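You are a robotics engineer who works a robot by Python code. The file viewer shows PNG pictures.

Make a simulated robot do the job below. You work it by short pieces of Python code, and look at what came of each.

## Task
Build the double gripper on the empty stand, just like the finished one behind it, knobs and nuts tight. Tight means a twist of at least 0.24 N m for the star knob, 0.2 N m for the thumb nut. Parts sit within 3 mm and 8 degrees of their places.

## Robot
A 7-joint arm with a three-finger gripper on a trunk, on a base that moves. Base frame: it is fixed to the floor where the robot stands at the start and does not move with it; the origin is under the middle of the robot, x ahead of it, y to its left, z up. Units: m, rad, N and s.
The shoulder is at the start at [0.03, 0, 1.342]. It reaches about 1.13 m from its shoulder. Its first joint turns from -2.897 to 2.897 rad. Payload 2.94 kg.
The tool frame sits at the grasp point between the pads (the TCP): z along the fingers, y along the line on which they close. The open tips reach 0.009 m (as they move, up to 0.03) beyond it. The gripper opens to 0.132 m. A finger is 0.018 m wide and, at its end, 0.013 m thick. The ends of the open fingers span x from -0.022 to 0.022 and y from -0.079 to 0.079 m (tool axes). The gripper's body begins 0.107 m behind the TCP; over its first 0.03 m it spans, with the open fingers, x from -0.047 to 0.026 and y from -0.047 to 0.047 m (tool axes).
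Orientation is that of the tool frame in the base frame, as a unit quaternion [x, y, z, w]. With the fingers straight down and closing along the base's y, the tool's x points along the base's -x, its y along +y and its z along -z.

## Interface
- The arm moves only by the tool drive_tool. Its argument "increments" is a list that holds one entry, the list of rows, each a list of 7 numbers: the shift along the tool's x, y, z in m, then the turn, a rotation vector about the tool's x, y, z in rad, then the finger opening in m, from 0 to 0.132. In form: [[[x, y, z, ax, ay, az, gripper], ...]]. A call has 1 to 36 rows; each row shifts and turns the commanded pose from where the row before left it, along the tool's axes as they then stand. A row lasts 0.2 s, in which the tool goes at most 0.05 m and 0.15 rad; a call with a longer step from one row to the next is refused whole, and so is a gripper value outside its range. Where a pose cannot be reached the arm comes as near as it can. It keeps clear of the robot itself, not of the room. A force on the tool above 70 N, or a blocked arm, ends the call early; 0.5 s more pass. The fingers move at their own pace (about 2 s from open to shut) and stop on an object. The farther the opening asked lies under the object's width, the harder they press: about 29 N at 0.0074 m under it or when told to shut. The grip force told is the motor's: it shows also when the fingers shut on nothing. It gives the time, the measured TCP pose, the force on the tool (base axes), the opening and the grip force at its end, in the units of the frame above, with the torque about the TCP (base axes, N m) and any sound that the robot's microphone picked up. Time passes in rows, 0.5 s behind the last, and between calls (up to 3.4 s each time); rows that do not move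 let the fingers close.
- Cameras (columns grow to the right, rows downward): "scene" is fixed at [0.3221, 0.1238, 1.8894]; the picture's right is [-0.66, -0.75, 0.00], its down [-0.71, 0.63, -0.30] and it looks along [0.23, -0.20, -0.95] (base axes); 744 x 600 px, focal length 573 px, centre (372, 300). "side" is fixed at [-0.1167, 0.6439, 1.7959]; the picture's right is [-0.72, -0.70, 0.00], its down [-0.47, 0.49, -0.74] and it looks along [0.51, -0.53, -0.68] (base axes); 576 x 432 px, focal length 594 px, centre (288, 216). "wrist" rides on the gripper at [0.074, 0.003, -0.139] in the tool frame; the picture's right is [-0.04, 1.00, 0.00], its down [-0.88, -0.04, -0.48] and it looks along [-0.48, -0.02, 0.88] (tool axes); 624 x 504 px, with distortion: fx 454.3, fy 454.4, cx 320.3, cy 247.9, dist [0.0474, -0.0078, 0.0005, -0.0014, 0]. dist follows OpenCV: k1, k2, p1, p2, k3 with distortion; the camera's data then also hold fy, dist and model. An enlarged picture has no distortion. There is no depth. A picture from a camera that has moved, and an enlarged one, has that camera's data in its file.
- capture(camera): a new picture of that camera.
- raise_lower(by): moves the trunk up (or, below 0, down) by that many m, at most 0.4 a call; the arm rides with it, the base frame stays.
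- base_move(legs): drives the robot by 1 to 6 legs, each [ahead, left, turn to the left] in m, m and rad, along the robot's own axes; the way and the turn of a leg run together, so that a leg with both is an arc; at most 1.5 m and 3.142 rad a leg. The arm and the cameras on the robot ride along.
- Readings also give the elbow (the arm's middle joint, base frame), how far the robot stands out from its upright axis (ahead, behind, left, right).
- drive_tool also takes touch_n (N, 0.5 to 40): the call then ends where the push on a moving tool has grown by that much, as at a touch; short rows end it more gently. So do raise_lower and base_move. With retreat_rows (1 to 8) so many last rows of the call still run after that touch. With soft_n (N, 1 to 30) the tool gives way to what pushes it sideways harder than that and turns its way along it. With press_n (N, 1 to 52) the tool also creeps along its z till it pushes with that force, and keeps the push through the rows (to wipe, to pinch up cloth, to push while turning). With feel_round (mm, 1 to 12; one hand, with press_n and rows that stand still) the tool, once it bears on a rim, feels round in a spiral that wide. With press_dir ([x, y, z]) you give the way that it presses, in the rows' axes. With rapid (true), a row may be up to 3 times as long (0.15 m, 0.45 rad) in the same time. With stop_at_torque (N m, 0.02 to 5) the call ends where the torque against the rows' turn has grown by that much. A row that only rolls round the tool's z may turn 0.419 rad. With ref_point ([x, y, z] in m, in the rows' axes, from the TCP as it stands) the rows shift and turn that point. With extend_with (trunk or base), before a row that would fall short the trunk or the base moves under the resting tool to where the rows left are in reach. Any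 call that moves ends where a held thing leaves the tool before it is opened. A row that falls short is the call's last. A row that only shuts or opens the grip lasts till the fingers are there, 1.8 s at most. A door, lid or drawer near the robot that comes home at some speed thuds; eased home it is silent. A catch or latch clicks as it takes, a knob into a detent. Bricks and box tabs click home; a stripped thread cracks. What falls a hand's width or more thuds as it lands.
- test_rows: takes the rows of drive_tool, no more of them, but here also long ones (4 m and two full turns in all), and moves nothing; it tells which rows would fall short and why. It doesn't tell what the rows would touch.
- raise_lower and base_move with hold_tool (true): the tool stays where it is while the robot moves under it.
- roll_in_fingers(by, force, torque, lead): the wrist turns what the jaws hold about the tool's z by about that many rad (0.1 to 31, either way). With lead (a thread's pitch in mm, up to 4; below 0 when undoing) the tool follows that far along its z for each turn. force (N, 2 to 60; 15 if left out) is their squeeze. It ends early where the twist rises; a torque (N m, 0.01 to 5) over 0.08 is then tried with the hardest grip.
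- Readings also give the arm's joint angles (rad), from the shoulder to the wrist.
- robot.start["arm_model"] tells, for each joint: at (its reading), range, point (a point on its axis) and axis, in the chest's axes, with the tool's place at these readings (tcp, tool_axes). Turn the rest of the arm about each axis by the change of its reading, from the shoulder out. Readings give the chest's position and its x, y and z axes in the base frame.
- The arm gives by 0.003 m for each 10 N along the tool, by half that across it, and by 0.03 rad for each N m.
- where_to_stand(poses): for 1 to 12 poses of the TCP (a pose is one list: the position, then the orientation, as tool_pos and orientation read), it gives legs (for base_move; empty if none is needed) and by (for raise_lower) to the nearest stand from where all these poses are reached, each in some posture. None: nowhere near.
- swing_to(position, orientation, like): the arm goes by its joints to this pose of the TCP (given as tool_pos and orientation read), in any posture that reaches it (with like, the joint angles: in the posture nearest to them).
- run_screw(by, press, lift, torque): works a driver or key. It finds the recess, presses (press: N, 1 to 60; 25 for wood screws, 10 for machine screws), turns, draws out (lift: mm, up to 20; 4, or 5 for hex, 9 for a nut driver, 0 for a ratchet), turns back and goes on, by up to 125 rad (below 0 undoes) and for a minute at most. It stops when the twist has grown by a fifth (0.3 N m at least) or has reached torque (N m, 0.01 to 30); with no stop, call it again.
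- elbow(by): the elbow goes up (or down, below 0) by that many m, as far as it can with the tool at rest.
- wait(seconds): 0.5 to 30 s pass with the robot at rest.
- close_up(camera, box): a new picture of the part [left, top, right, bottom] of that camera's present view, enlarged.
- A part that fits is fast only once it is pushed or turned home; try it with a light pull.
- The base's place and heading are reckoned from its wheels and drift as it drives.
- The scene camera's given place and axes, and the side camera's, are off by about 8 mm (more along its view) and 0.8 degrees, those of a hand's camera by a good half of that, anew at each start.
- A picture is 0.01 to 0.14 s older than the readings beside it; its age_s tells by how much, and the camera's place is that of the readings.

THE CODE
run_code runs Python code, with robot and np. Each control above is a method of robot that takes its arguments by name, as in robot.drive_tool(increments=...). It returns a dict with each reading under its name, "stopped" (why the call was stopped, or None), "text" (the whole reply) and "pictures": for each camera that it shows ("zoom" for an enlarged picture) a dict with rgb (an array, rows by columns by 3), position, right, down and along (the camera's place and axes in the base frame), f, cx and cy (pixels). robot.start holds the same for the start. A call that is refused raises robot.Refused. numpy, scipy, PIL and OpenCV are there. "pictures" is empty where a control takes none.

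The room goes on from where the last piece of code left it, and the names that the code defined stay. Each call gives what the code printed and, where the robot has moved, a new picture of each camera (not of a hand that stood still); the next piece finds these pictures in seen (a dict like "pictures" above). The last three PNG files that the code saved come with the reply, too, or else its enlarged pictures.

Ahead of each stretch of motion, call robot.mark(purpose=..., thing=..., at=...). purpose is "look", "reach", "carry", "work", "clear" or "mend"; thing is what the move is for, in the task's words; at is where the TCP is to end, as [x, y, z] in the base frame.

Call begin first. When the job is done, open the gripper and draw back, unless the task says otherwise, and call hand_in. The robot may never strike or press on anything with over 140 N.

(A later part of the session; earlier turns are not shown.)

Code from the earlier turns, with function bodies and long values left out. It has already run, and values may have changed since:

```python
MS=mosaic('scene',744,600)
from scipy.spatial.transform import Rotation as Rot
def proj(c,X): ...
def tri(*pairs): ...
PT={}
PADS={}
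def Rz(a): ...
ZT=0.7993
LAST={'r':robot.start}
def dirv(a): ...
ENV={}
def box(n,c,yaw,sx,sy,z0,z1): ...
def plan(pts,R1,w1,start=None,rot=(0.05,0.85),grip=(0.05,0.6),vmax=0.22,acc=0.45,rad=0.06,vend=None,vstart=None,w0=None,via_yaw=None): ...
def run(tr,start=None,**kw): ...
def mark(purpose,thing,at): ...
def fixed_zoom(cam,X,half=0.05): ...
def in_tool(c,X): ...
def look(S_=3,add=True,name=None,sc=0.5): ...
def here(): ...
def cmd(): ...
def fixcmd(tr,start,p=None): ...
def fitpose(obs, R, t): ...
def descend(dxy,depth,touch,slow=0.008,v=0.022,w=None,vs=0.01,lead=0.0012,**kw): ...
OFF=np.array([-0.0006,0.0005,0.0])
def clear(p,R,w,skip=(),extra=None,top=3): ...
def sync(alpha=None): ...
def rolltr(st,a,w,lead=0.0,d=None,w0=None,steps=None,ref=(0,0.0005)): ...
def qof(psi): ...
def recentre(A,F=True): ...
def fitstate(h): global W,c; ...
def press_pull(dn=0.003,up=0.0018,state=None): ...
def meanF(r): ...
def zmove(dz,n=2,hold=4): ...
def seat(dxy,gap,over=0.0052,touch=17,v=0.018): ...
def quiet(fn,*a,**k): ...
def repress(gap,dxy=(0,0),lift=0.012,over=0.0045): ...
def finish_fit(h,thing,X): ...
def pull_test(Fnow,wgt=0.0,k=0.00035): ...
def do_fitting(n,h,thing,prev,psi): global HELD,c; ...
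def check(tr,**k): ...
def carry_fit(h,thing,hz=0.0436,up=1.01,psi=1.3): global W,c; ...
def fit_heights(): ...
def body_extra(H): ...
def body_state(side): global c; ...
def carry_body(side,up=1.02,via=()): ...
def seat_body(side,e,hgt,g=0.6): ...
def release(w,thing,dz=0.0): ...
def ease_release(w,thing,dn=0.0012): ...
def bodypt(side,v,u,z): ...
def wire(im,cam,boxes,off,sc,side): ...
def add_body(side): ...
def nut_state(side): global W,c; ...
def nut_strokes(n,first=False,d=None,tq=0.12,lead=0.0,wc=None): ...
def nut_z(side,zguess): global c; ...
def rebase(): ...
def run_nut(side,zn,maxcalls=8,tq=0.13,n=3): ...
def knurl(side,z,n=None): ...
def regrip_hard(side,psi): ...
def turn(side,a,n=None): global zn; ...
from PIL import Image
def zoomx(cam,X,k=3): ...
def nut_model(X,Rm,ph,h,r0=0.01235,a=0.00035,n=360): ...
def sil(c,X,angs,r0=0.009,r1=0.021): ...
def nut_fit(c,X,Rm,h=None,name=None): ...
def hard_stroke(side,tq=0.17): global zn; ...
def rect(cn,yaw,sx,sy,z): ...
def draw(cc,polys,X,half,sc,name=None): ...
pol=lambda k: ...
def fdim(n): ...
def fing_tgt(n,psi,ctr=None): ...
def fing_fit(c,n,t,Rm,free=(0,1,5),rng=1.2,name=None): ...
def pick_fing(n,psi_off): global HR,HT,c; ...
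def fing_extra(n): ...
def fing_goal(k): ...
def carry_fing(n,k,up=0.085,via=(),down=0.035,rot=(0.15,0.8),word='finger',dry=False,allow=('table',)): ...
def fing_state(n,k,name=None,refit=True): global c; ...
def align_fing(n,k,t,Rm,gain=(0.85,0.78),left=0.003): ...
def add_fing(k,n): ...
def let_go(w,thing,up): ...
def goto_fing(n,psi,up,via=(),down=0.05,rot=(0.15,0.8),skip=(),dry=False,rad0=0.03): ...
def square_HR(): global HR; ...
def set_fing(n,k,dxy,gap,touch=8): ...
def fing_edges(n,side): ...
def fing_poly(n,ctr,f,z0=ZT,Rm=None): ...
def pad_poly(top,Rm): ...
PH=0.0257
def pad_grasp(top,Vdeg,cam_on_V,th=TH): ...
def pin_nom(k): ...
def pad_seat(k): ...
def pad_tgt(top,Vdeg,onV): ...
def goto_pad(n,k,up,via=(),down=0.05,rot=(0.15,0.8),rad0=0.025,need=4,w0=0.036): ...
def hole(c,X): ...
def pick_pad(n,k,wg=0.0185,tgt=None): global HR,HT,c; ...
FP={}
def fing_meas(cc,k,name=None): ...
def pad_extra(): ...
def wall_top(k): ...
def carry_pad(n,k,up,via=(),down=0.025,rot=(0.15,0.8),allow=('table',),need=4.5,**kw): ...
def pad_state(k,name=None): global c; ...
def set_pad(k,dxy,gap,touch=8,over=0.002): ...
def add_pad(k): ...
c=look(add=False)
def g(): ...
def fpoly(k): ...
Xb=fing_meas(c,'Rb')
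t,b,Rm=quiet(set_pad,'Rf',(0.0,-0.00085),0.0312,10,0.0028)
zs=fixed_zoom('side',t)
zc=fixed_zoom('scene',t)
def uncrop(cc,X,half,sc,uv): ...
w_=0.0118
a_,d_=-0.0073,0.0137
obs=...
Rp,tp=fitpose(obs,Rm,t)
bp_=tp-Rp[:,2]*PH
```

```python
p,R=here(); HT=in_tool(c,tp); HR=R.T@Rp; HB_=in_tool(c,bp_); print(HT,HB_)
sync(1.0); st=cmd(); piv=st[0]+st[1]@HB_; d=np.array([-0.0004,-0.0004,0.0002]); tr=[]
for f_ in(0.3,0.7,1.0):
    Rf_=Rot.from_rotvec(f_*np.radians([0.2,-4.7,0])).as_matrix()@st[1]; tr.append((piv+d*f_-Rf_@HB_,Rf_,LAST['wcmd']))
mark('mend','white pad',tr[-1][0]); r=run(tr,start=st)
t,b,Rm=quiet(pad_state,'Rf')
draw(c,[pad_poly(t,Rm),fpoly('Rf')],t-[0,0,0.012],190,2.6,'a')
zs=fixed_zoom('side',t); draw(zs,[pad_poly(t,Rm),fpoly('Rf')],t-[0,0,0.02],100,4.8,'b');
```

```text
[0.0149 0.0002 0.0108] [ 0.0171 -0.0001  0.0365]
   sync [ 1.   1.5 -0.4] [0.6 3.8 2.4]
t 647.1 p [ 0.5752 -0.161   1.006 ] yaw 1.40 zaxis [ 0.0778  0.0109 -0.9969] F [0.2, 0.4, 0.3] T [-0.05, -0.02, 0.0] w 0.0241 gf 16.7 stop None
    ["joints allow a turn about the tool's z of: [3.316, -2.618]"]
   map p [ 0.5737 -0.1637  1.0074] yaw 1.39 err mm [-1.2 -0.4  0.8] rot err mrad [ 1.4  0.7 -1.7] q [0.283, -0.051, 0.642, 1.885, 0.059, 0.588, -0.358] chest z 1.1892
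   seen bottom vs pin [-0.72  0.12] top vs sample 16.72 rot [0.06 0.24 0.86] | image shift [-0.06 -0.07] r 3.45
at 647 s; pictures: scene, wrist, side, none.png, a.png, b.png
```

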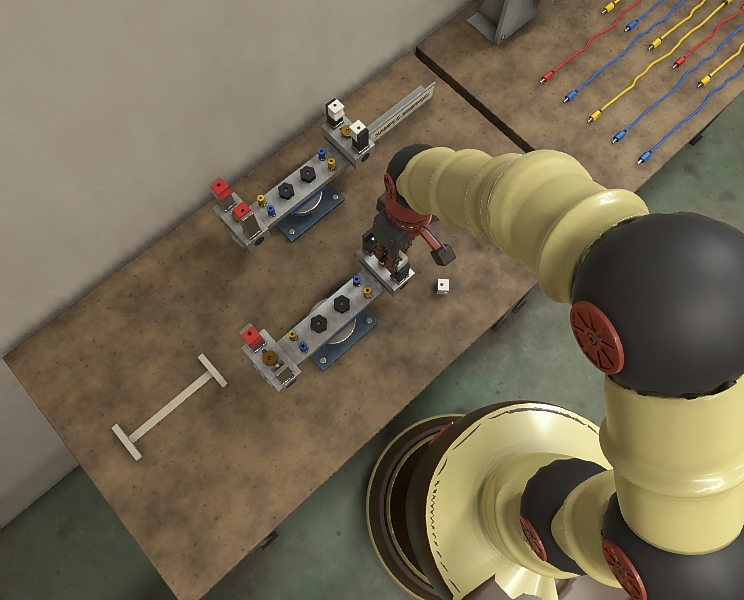

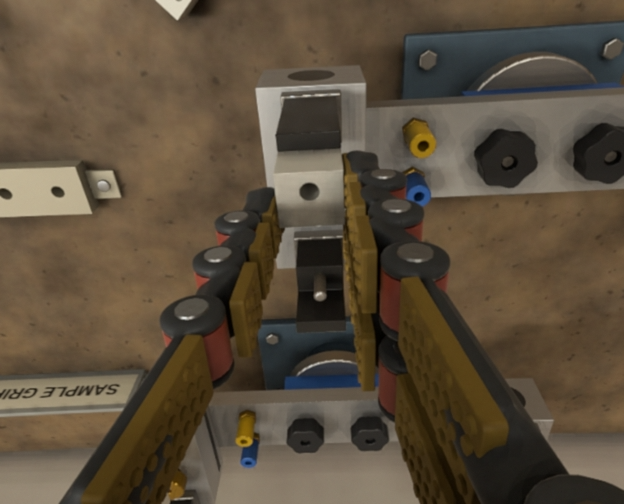

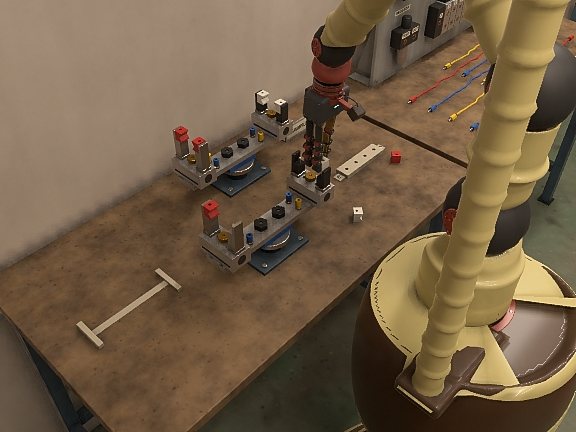

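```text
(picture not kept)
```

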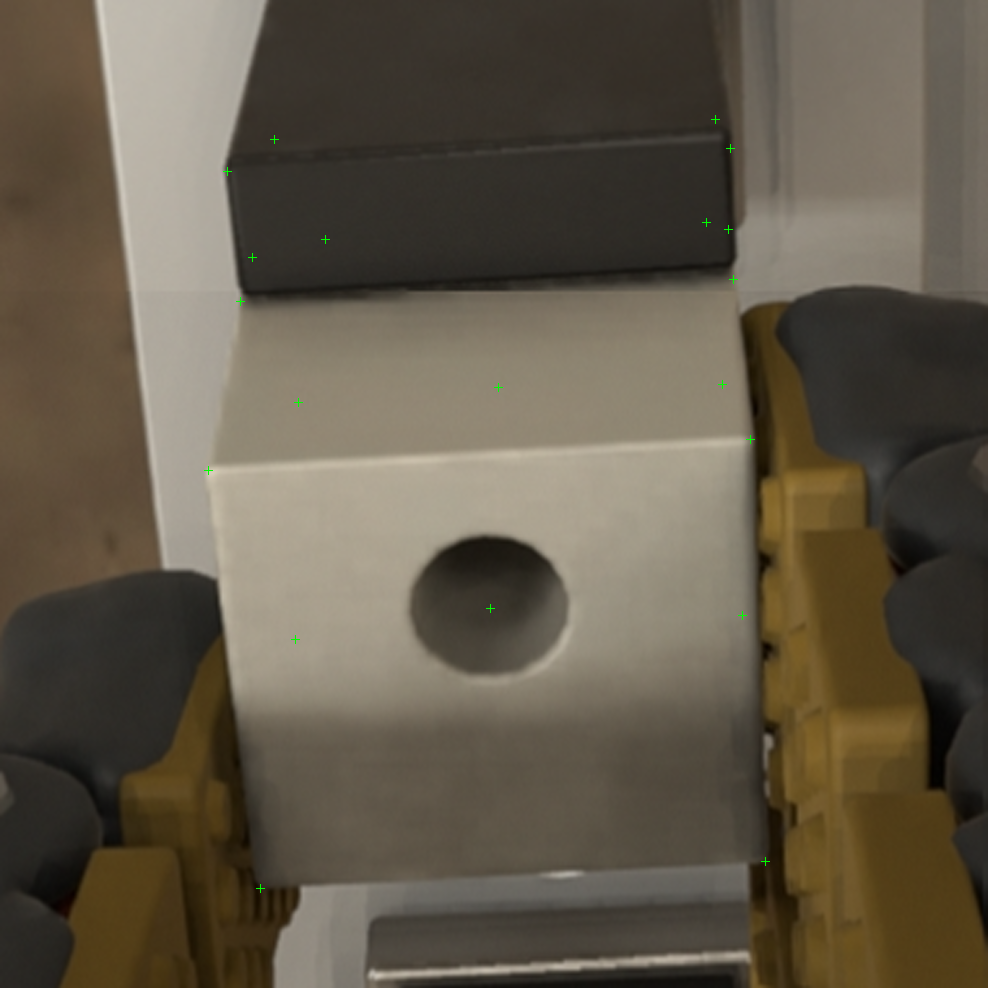

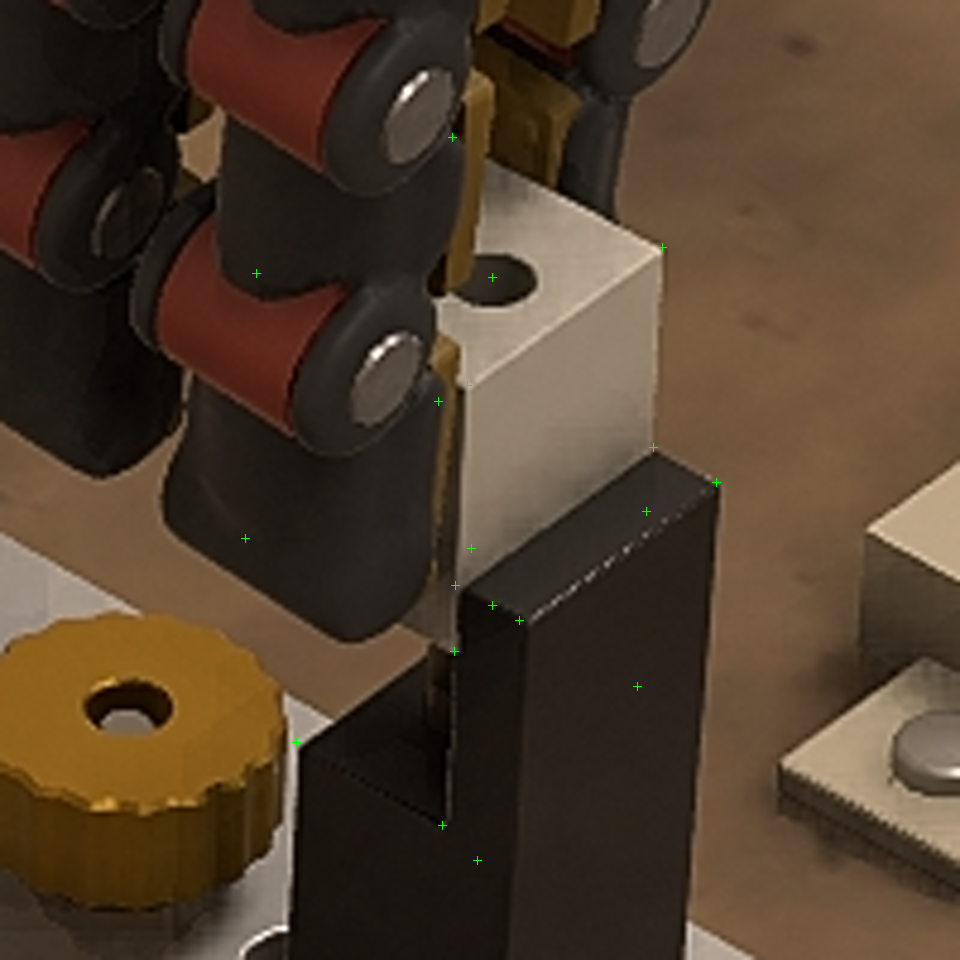

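```python
mark('carry','white pad',cmd()[0]-[0,0,0.0175])
t,b,Rm=quiet(set_pad,'Rf',(0.0,0.0),0.0167,9,0.0024); print(LAST['r']['stopped'])
draw(c,[pad_poly(t,Rm),fpoly('Rf')],t-[0,0,0.012],190,2.6,'a')
zs=fixed_zoom('side',t); draw(zs,[pad_poly(t,Rm),fpoly('Rf')],t-[0,0,0.02],100,4.8,'b');
```

```text
t 648.6 F [2.0, -0.9, 5.6] T [0.0, 0.03, 0.01] w 0.0241 gf 17.6 stop None
   seen bottom vs pin [-0.69  0.54] top vs sample -0.13 rot [-0.16  0.2   0.88] | image shift [-0.05 -0.08] r 3.45
None
at 649 s; pictures: scene, wrist, side, none.png, a.png, b.png
```

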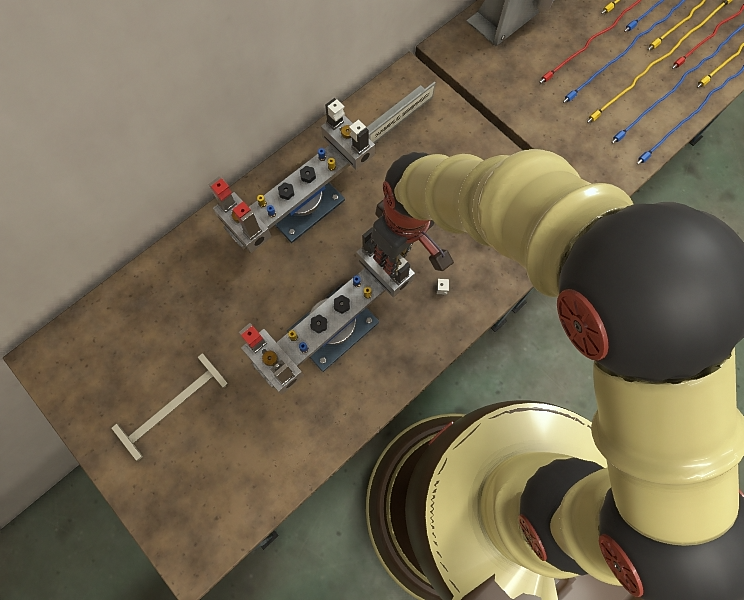

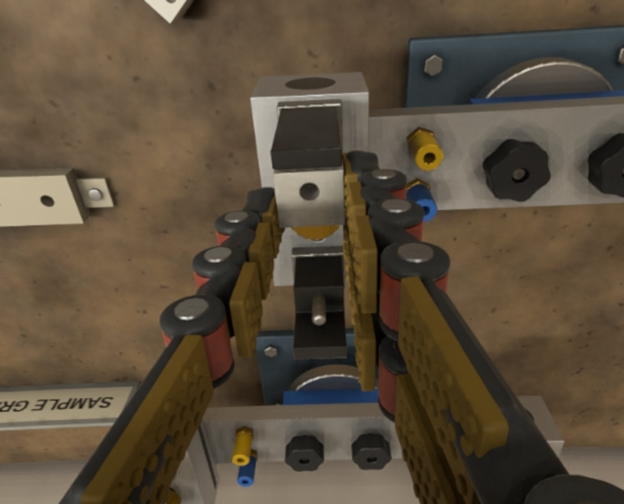

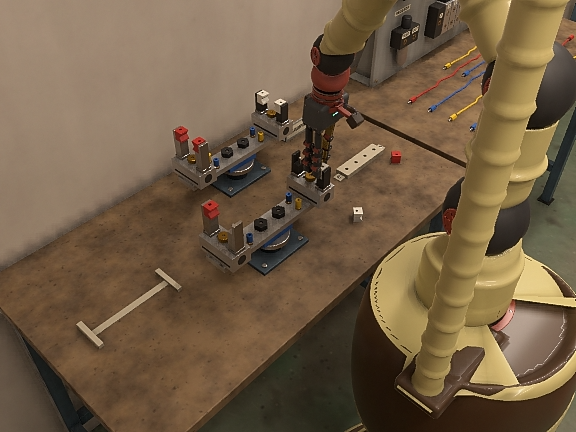

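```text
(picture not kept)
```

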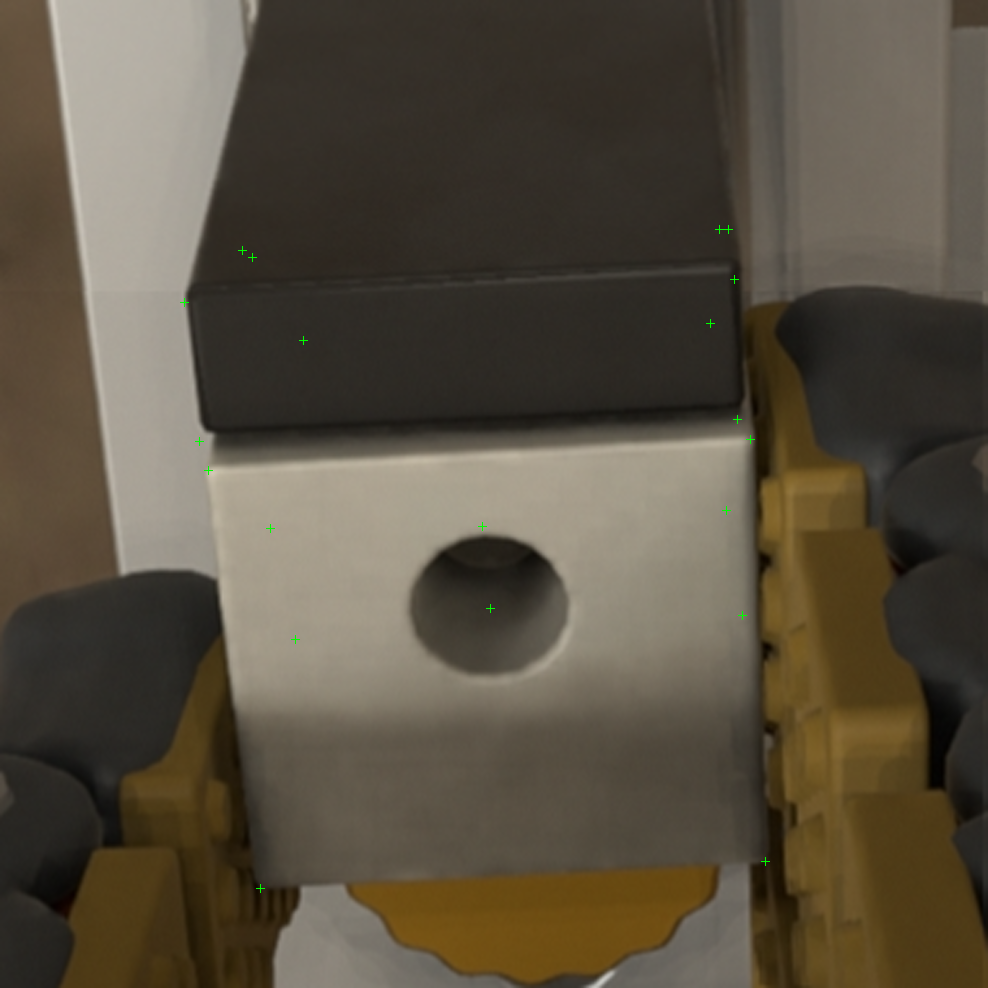

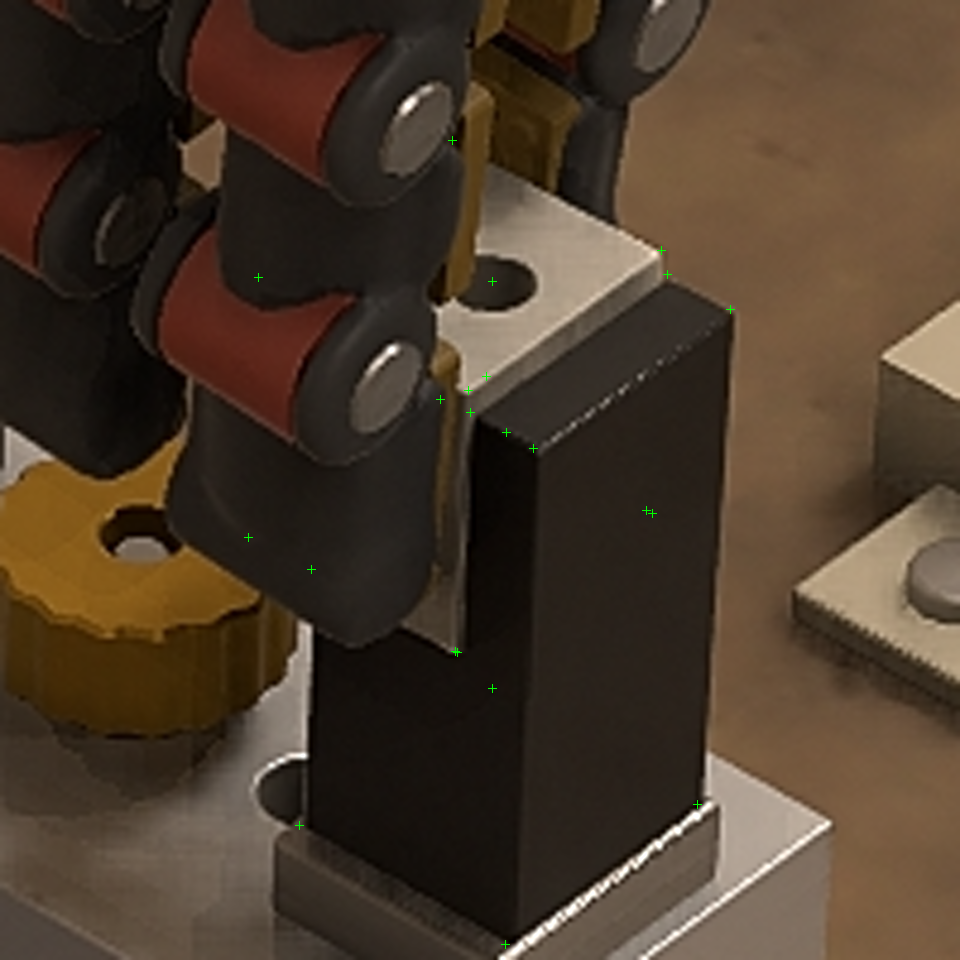

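```python
Xb=fing_meas(c,'Rb')
add_pad('Rf')
quiet(let_go,0.036,'white pad',0.0016)
c=look(add=False); sync(); X,rd,ok=hole(c,[*FP['Rf'][:2],0.9787]); print('left at',(X-FP['Rf'])[:2]*1000,rd,ok)
r=goto_pad('wp1','Rb',1.038,via=[(0.505,-0.248,1.025)],down=0.07,rot=(0.16,0.7),rad0=0.022)
c=look(add=False); n='wp1'
draw(c,[pad_poly(PT[n],Rz(PADS[n]))],PT[n]-[0,0,0.008],150,3.2,'a');
```

```text
seen pin Rb [0.2  0.25 0.  ] r 1.88 ok 0.88
t 649.5 F [0.1, -0.6, -0.1] T [0.01, 0.01, -0.01] w 0.0364 gf 0.0 stop None
locate n 84 rms px 0.33 dt mm [ 0.61  0.16 -0.83] drot mrad [ 0.7  0.9 -0.5] sig [0.05 0.04 0.04 0.09 0.16 0.06]
   cam tcp [ 0.5718 -0.1617  0.9904] yaw 1.46 z [ 0.0796  0.0095 -0.9968] read-cam mm [ 0.7 -0.4  1.1]
   sync [-2.5  1.1  1.3] [-0.6 -1.  -0.5]
left at [-0.6894  0.664 ] 0.003458353195674365 1.0
rows 13 clear [(5.3, 'padRf', 0), (6.8, 'wallRf', 0), (14.3, 'wp1', 12), (15.6, 'fingRf', 0), (37.9, 'table', 12)]
t 652.5 p [ 0.5034 -0.2514  0.8643] yaw 45.43 zaxis [-0.0034  0.0029 -1.    ] F [0.9, 0.1, -0.4] T [-0.02, -0.06, -0.01] w 0.0394 gf 0.1 stop None
    ["joints allow a turn about the tool's z of: [4.189, -1.571]"]
   map p [ 0.502  -0.254   0.8658] yaw 45.43 err mm [ 1.1  0.3 -1.4] rot err mrad [ 3.3  3.3 -1.4] q [0.517, 0.15, 0.806, 1.826, 0.007, 0.36, -1.318] chest z 1.1886
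locate n 48 rms px 0.72 dt mm [ 0.47 -0.6   1.14] drot mrad [-0.4  1.9 -1.6] sig [0.08 0.16 0.14 0.55 0.41 0.3 ]
   cam tcp [ 0.5022 -0.2535  0.8665] yaw 45.45 z [-0.0026  0.0026 -1.    ] read-cam mm [-0.2 -0.5 -0.7]
at 653 s; pictures: scene, wrist, side, none.png, a.png
```

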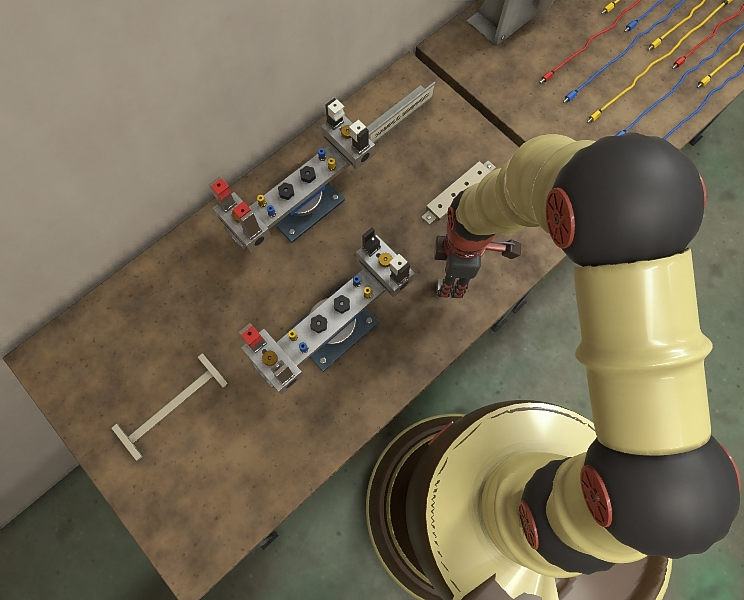

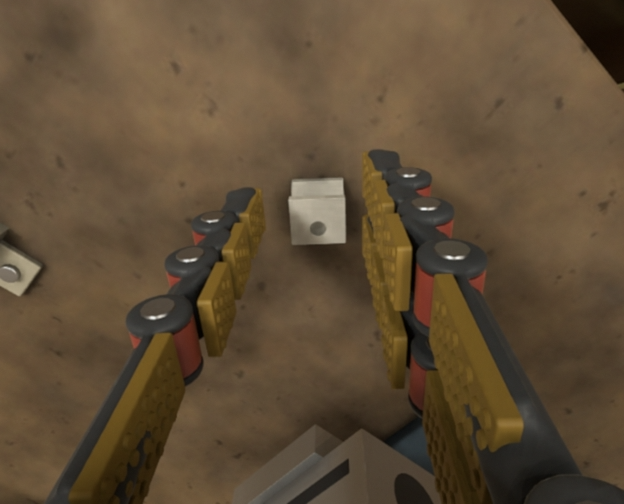

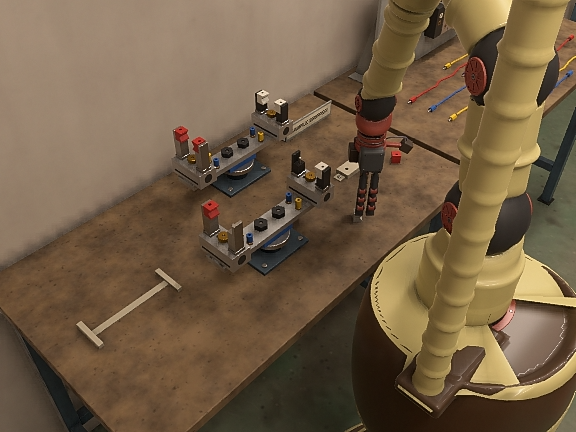

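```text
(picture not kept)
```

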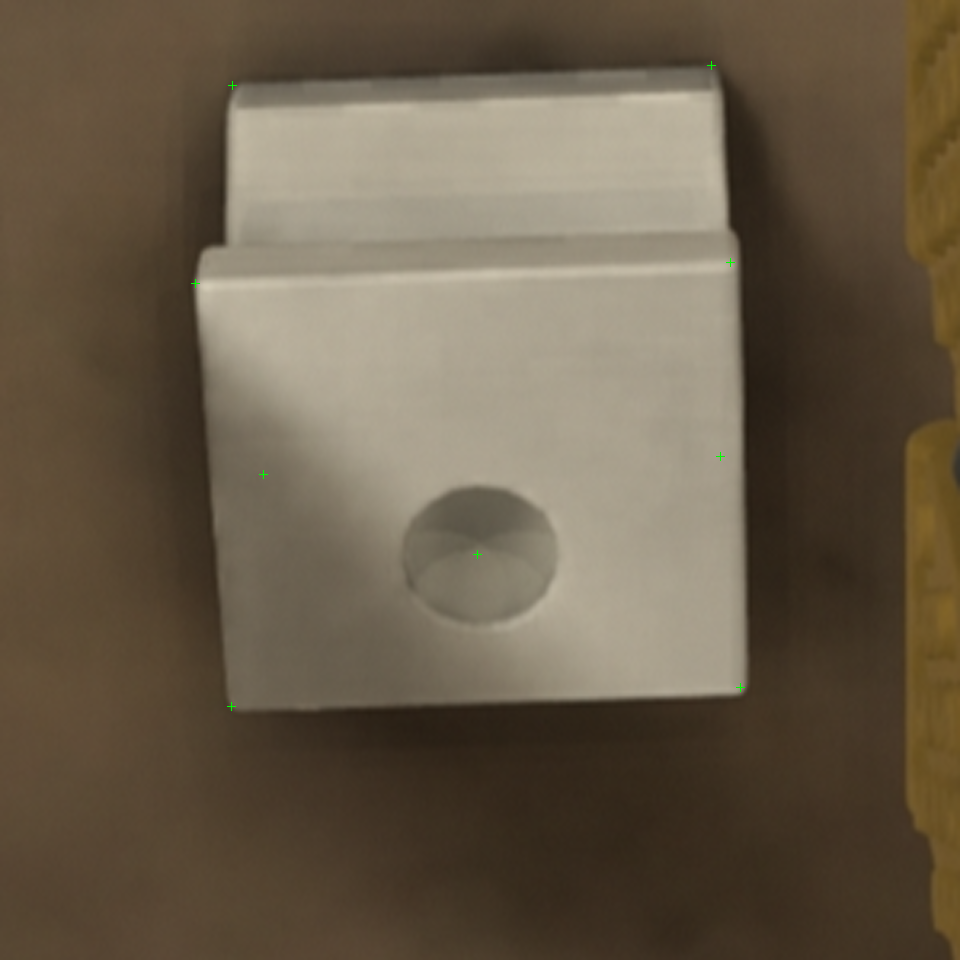

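```python
quiet(pick_pad,'wp1','Rb',0.012)
def g():
    carry_pad('wp1','Rb',0.19,via=[(0.585,-0.215,1.04)],down=0.024,rot=(0.2,0.85)); return pad_state('Rb')
t,b,Rm=quiet(g)
draw(c,[pad_poly(t,Rm),fpoly('Rb')],t-[0,0,0.025],190,2.6,'a')
z=fixed_zoom('side',t); draw(z,[pad_poly(t,Rm),fpoly('Rb')],t-[0,0,0.03],120,4,'b');
```

```text
seen hole [-0.02  0.12  0.  ] r 3.50 ok 0.97
rows 4 clear [(5.6, 'wp1', 1), (8.0, 'table', 3), (39.3, 'wallRf', 0), (40.0, 'fingRf', 3)]
t 653.9 F [0.7, -0.5, 0.1] T [-0.01, 0.0, 0.02] w 0.0353 gf 0.0 stop None
   seen in tool [-0.0166 -0.0004  0.0128] want [-0.0155  0.      0.0122] moved [0.01 0.01 0.  ]
t 655.6 F [-0.7, -0.3, 0.2] T [-0.02, 0.02, -0.01] w 0.0238 gf 29.1 stop None
   seen held [-0.0159 -0.0001  0.0124] r 3.39 ok 0.66
rows 13 clear [(6.0, 'wallRb', 12), (8.4, 'table', 0), (13.5, 'pinRb', 12), (20.5, 'padRf', 12), (35.9, 'wallRf', 8)]
t 658.6 F [0.4, 0.4, -0.3] T [0.02, 0.04, 0.01] w 0.0238 gf 29.0 stop None
   seen bottom vs pin [-2.53 -1.  ] top vs sample 29.75 rot [0.14 0.05 0.01] | image shift [ 0.34 -0.07] r 3.48
at 659 s; pictures: scene, wrist, side, none.png, a.png, b.png
```

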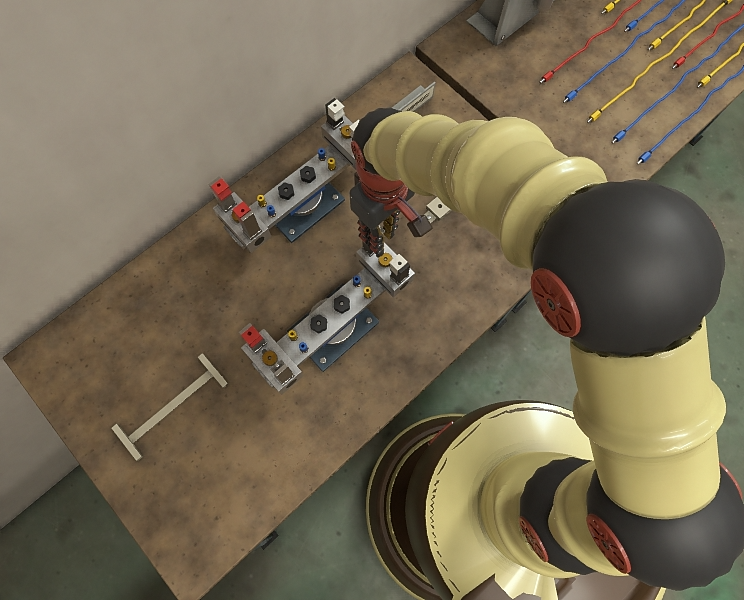

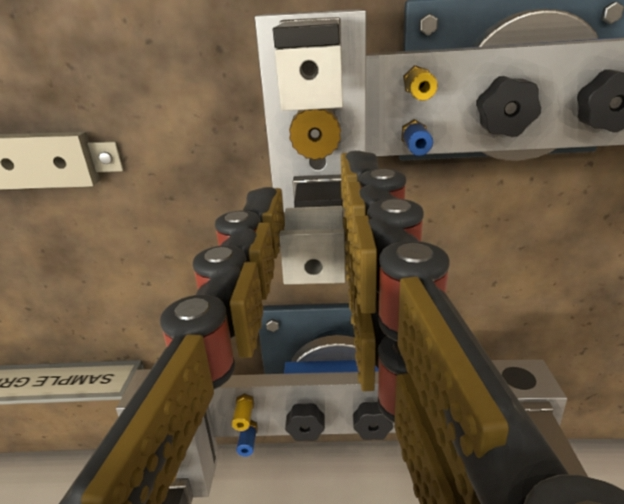

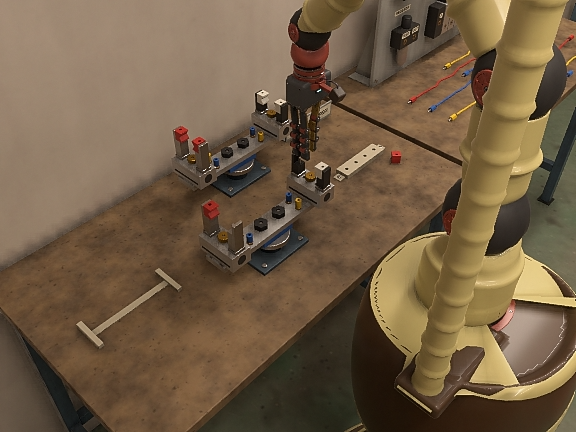

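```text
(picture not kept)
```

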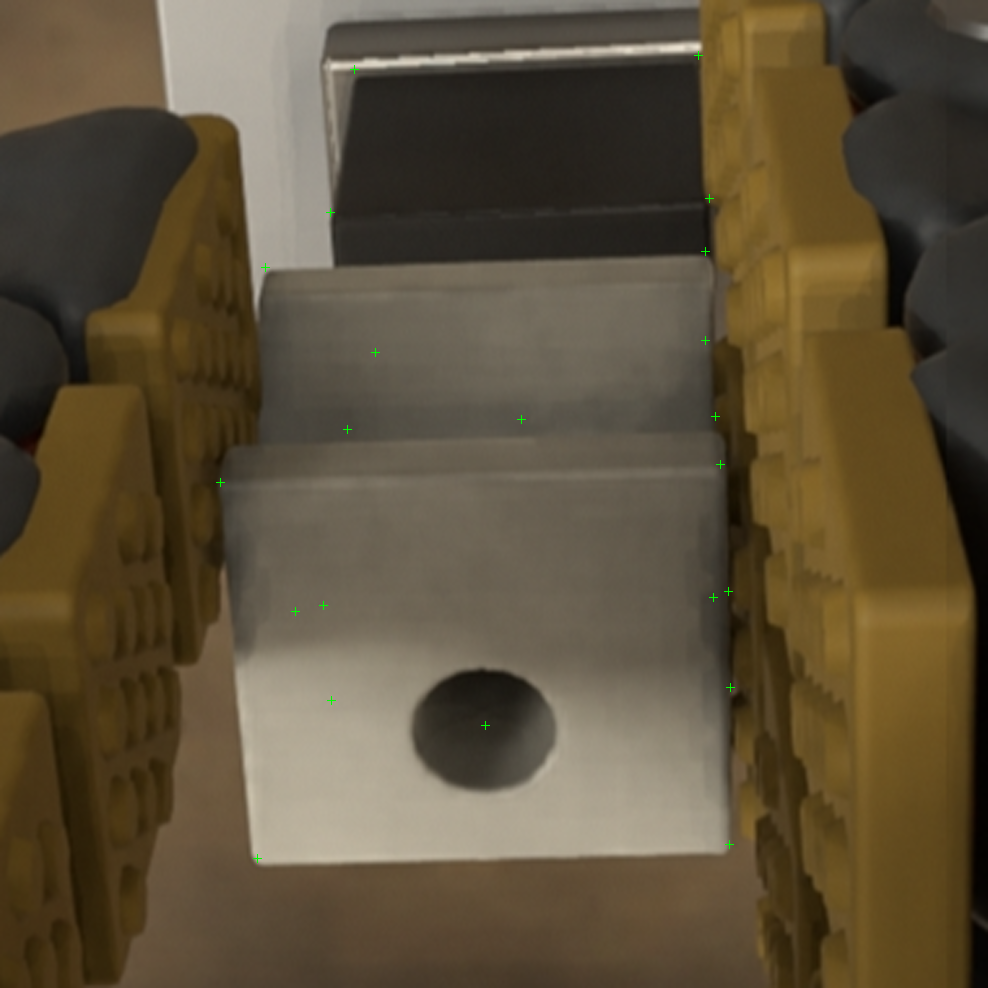

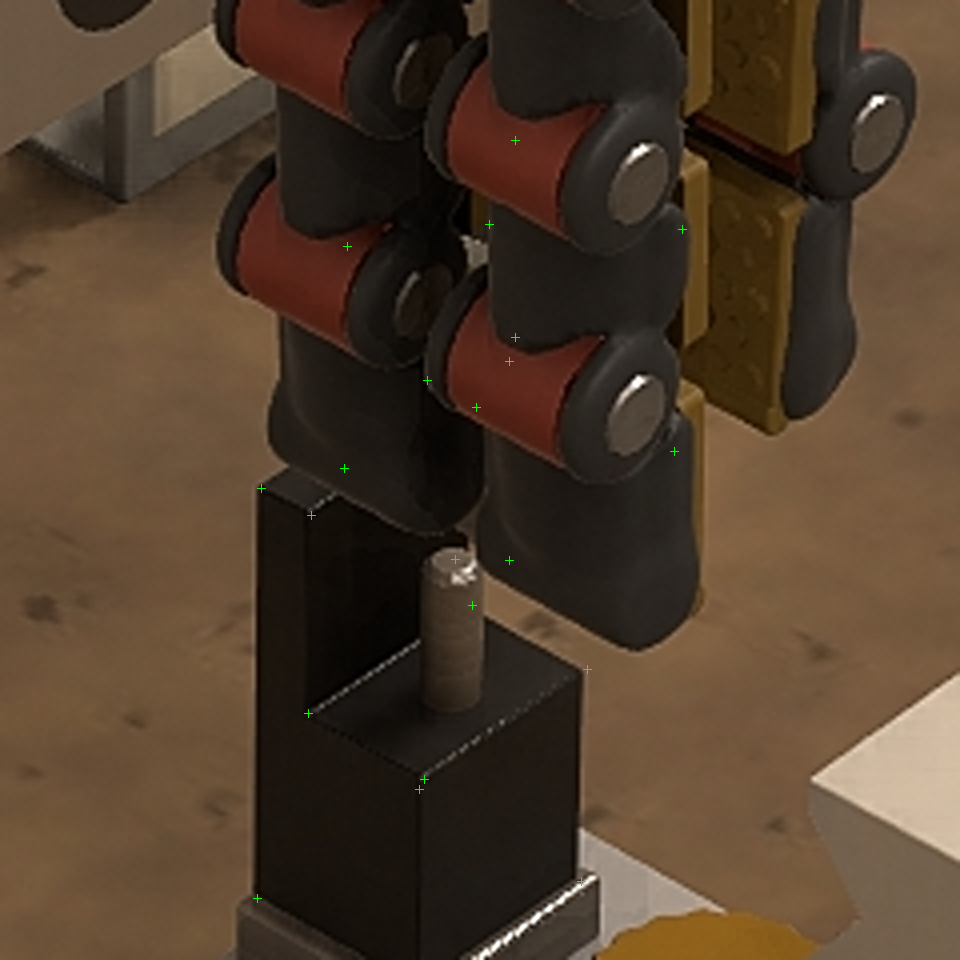

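```python
HT=HT+[-0.00033,0,0]; FP['Rb']=FP['Rb']+[0.0002,0,0]
def lower_pad(k,dxy,dz=0.0105):
    r=descend(dxy,dz,5,slow=0.002,v=0.02,lead=0.0025)
    if r['stopped']: fixcmd(*LAST['tr'])
    return pad_state(k)
t,b,Rm=quiet(lower_pad,'Rb',(0.0013,0.0006)); print(LAST['r']['stopped'],'over pin',(b[2]-FP['Rb'][2])*1000)
```

```text
t 660.3 F [0.6, 0.2, -0.1] T [-0.02, -0.03, 0.02] w 0.0238 gf 28.8 stop None
   seen bottom vs pin [ 0.29 -0.03] top vs sample 19.09 rot [ 0.06 -0.07  0.06] | image shift [ 0.01 -0.08] r 3.49
None over pin 3.493784373577946
at 660 s; pictures: scene, wrist, side, none.png
```

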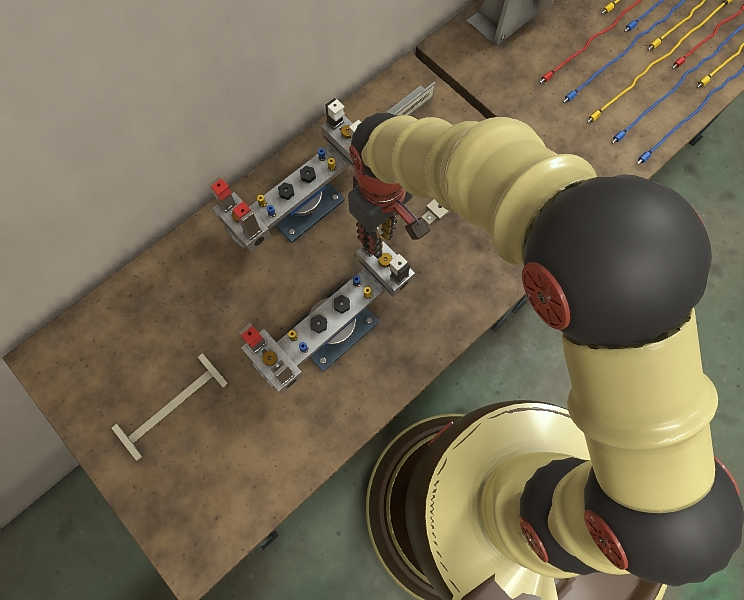

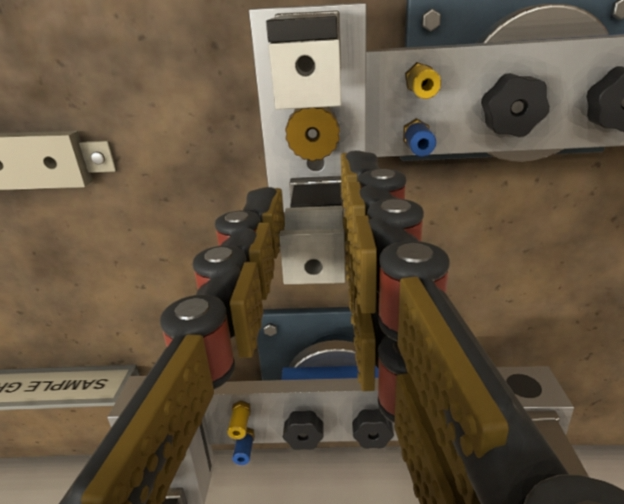

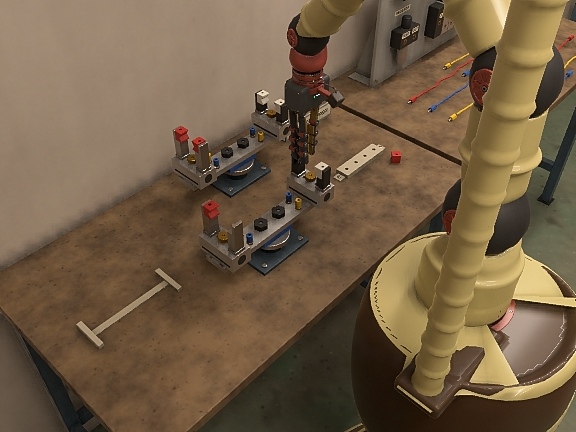

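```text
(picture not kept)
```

```python
t,b,Rm=quiet(set_pad,'Rb',(-0.0002,0.0),0.0191,12,0.003); print(LAST['r']['stopped'])
```

```text
t 662.2 F [0.1, 0.2, 3.3] T [0.0, -0.08, 0.01] w 0.0238 gf 28.9 stop None
   seen bottom vs pin [ 0.26 -1.01] top vs sample -0.83 rot [ 0.09 -0.03  0.05] | image shift [ 0.01 -0.08] r 3.48
None
at 662 s; pictures: scene, wrist, side, none.png
```

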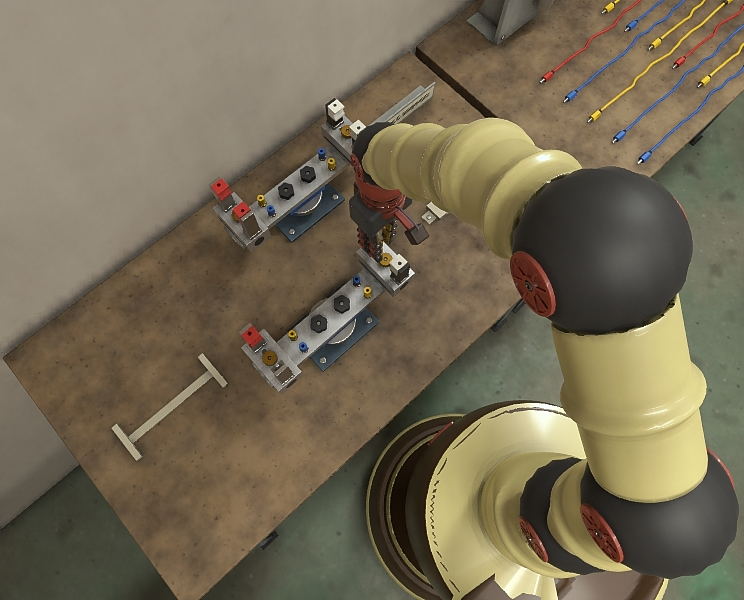

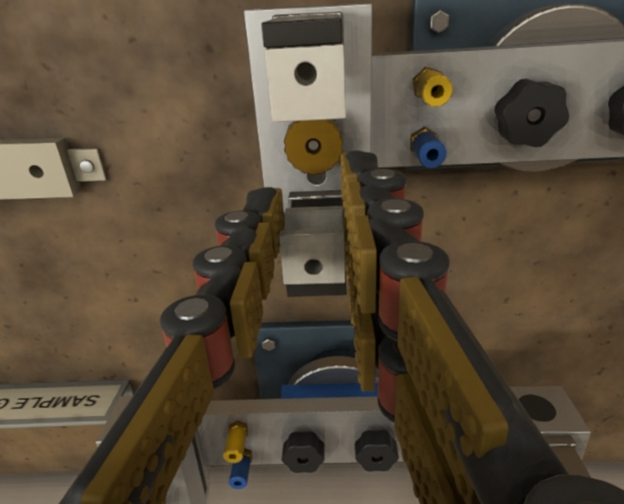

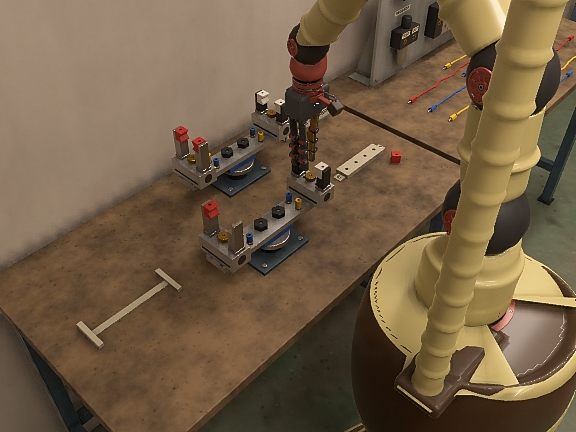

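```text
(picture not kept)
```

```python
add_pad('Rb')
X0=np.array([0.615,-0.50,0.81]); ims=[]
tg,R1=pad_tgt(PT['rp1'],np.degrees(PADS['rp1']),False)
tips=tg+np.array([[x,y,0.0312] for x in(-.022,.022) for y in(.0175,.0305)]+[[x,y,0.0312] for x in(-.009,.009) for y in(-.0175,-.0305)])@R1.T
cr,Rr,hr=ENV['rack']; ZR=[]
for cam,half,sc in(('side',150,3.2),('scene',150,3.2)):
    z=fixed_zoom(cam,X0) if cam=='side' else MS
    ZR.append(z); ims.append(draw(z,[tips,rect(cr,1.1,0.04,0.2,0.814)],X0,half,sc))
Image.fromarray(np.hstack(ims)).save('a.png')
```

```text
at 662 s; pictures: a.png
```

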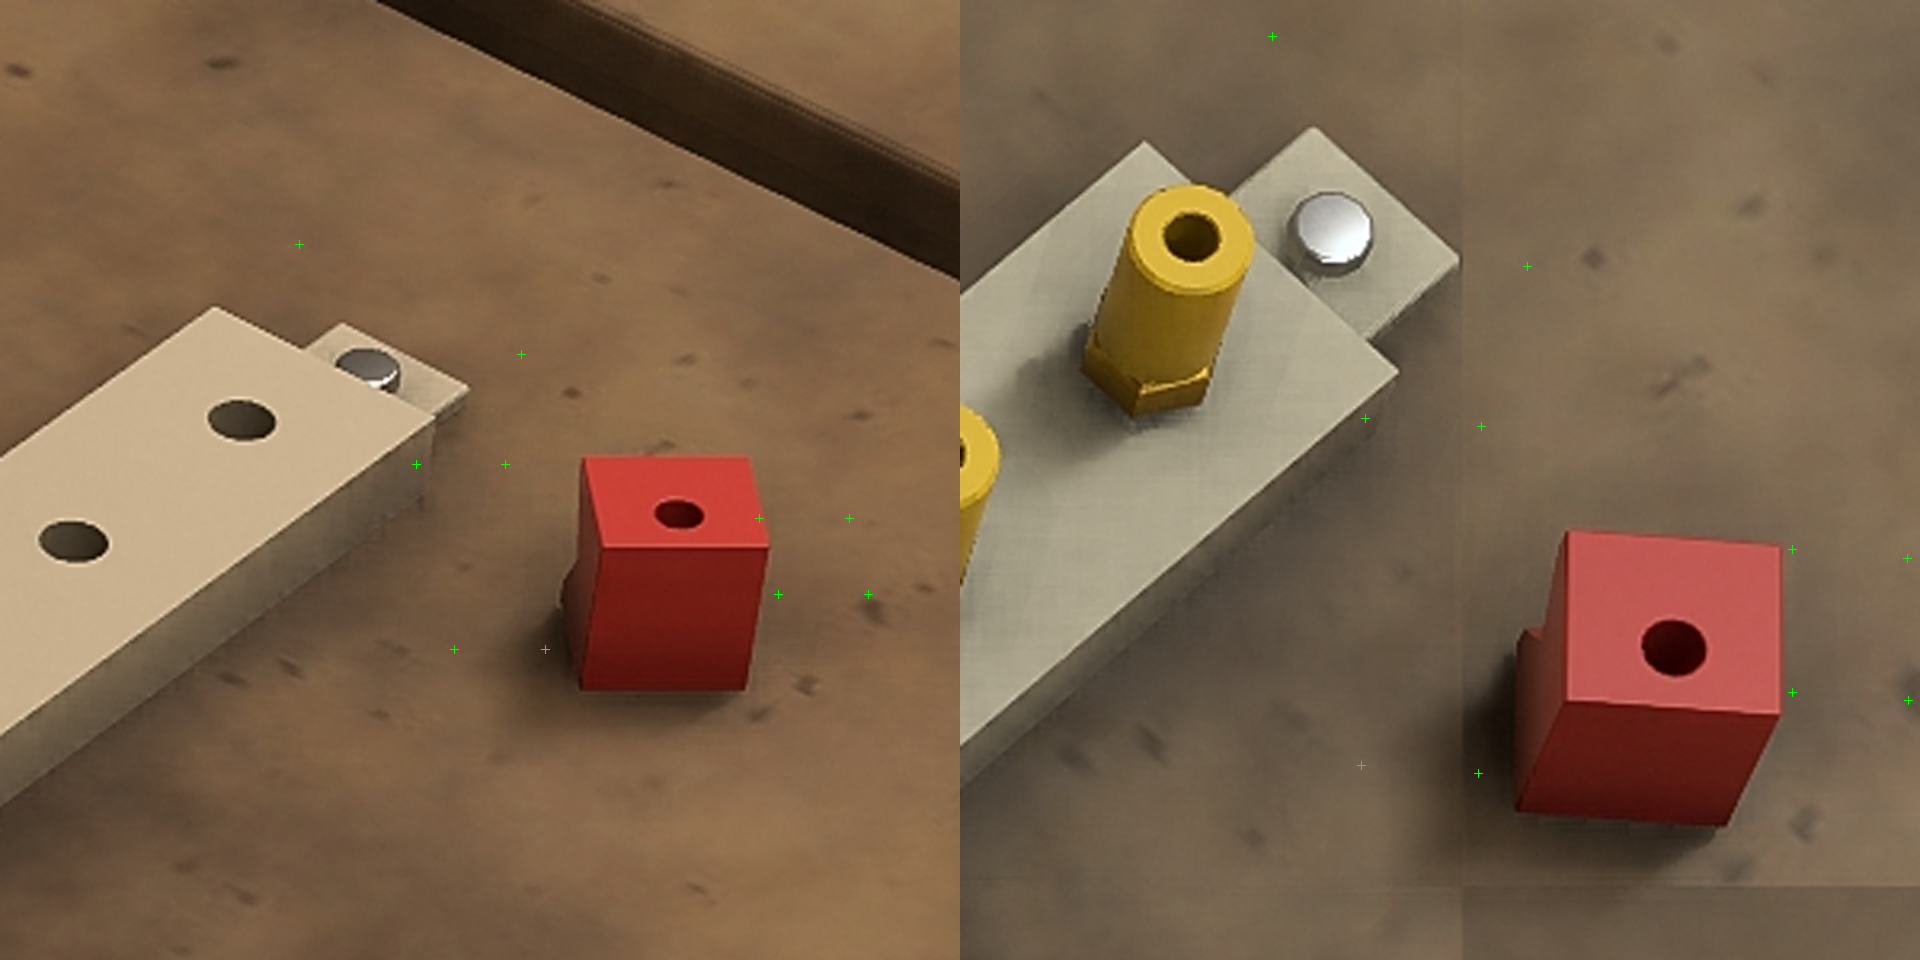

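```python
Xr=tri((ZR[0],uncrop(ZR[0],X0,150,3.2,(434,417))),(ZR[1],uncrop(ZR[1],X0,150,3.2,(438,372)))); Xr2=tri((ZR[0],uncrop(ZR[0],X0,150,3.2,(215,307))),(ZR[1],uncrop(ZR[1],X0,150,3.2,(185,141)))); print(Xr,Xr2,tips.round(4))
wd=np.linalg.norm((Xr2-Xr)[:2]); mid=(Xr+Xr2)/2
box('rack',mid+dirv(91.1)*0.08,1.1,wd,0.16,ZT,Xr[2]); box('racktab',mid-dirv(91.1)*0.011,1.1,0.022,0.022,ZT,ZT+0.006)
for w in(0.035,0.032,0.030,0.024):
    for dy in(0,0.001): print(w,dy,clear(tg-R1[:,1]*dy,R1,w,top=3))
```

```text
[ 0.6271 -0.5042  0.8132] [ 0.667  -0.5038  0.8128] [[ 0.6181 -0.5106  0.806 ]
 [ 0.6273 -0.5015  0.806 ]
 [ 0.5872 -0.4792  0.806 ]
 [ 0.5965 -0.4701  0.806 ]
 [ 0.584  -0.5259  0.806 ]
 [ 0.5748 -0.535   0.806 ]
 [ 0.5714 -0.513   0.806 ]
 [ 0.5621 -0.5222  0.806 ]]
0.035 0 [(-0.3, 'rack'), (5.7, 'rp1'), (8.0, 'table')]
0.035 0.001 [(0.4, 'rack'), (4.7, 'rp1'), (8.0, 'table')]
0.032 0 [(0.8, 'rack'), (4.2, 'rp1'), (8.1, 'table')]
0.032 0.001 [(1.5, 'rack'), (3.2, 'rp1'), (8.1, 'table')]
0.03 0 [(1.5, 'rack'), (3.2, 'rp1'), (8.2, 'table')]
0.03 0.001 [(2.2, 'rack'), (2.2, 'rp1'), (8.2, 'table')]
0.024 0 [(0.2, 'rp1'), (3.8, 'rack'), (8.5, 'table')]
0.024 0.001 [(-0.8, 'rp1'), (4.7, 'rack'), (8.5, 'table')]
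at 662 s; pictures: none, as the robot has not moved
```

```python
quiet(let_go,0.036,'white pad',0.001)
c=look(add=False); sync(); X,rd,ok=hole(c,[*FP['Rb'][:2],0.9785]); print('left at',(X-FP['Rb'])[:2]*1000,rd,ok)
def pad_tgt2(top,Vdeg,onV):
    p,R=pad_tgt(top,Vdeg,onV); return p+[0,0,0.0048]-R[:,1]*0.0007,R
tg,R1=pad_tgt2(PT['rp1'],np.degrees(PADS['rp1']),False); hv=tg+[0,0,0.023]-OFF; st=cmd()
tr=plan([np.array([st[0][0],st[0][1],1.038]),np.array([0.598,-0.42,0.99]),hv+[0,0,0.05],hv],R1,0.036,start=st,rad=[0.022,0.08,0.04],rot=(0.12,0.7),w0=0.036)
check(tr,need=4); mark('reach','red pad',tg); r=run(tr,start=st)
c=look(add=False); n='rp1'
draw(c,[pad_poly(PT[n],Rz(PADS[n])),[Xr]],PT[n]-[0,0,0.008],280,1.7,'a');
```

```text
t 663.1 F [-0.8, -0.1, -0.4] T [-0.03, 0.01, 0.0] w 0.036 gf 0.1 stop None
locate n 88 rms px 0.33 dt mm [ 0.84  0.78 -0.9 ] drot mrad [-0.7  0.2  1.3] sig [0.06 0.05 0.04 0.1  0.17 0.06]
   cam tcp [ 0.6119 -0.1623  0.9887] yaw 1.39 z [ 0.0019 -0.0013 -1.    ] read-cam mm [-0.7 -0.1  2.3]
   sync [-1.  -1.7 -0.5] [ 0.1 -2.1  1.3]
left at [ 0.0827 -0.987 ] 0.0034719406446188346 1.0
rows 15 clear [(4.6, 'padRb', 1), (5.1, 'wallRb', 1), (11.5, 'rp1', 14), (15.1, 'fingRb', 0), (17.4, 'padRf', 1)]
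t 667.1 p [ 0.5925 -0.5065  0.8625] yaw -45.64 zaxis [ 0.0052  0.0021 -1.    ] F [0.2, -0.4, 0.1] T [-0.01, -0.03, 0.0] w 0.036 gf 0.0 stop None
    ["joints allow a turn about the tool's z of: [2.967, -2.967]"]
   map p [ 0.591  -0.5088  0.8639] yaw -45.65 err mm [ 0.7 -0.6 -1.1] rot err mrad [ 2.5 -5.3 -3.5] q [0.791, 0.609, 0.553, 1.278, 0.009, 0.693, -0.005] chest z 1.1883
locate n 13 rms px 0.39 dt mm [ 0.91 -1.06 -0.16] drot mrad [-0.4  0.3  0.1] sig [0.1  0.19 0.06 0.85 0.35 0.19]
   cam tcp [ 0.5898 -0.5082  0.8645] yaw -45.47 z [ 0.0062  0.0014 -1.    ] read-cam mm [ 1.2 -0.6 -0.6]
at 667 s; pictures: scene, wrist, side, none.png, a.png
```

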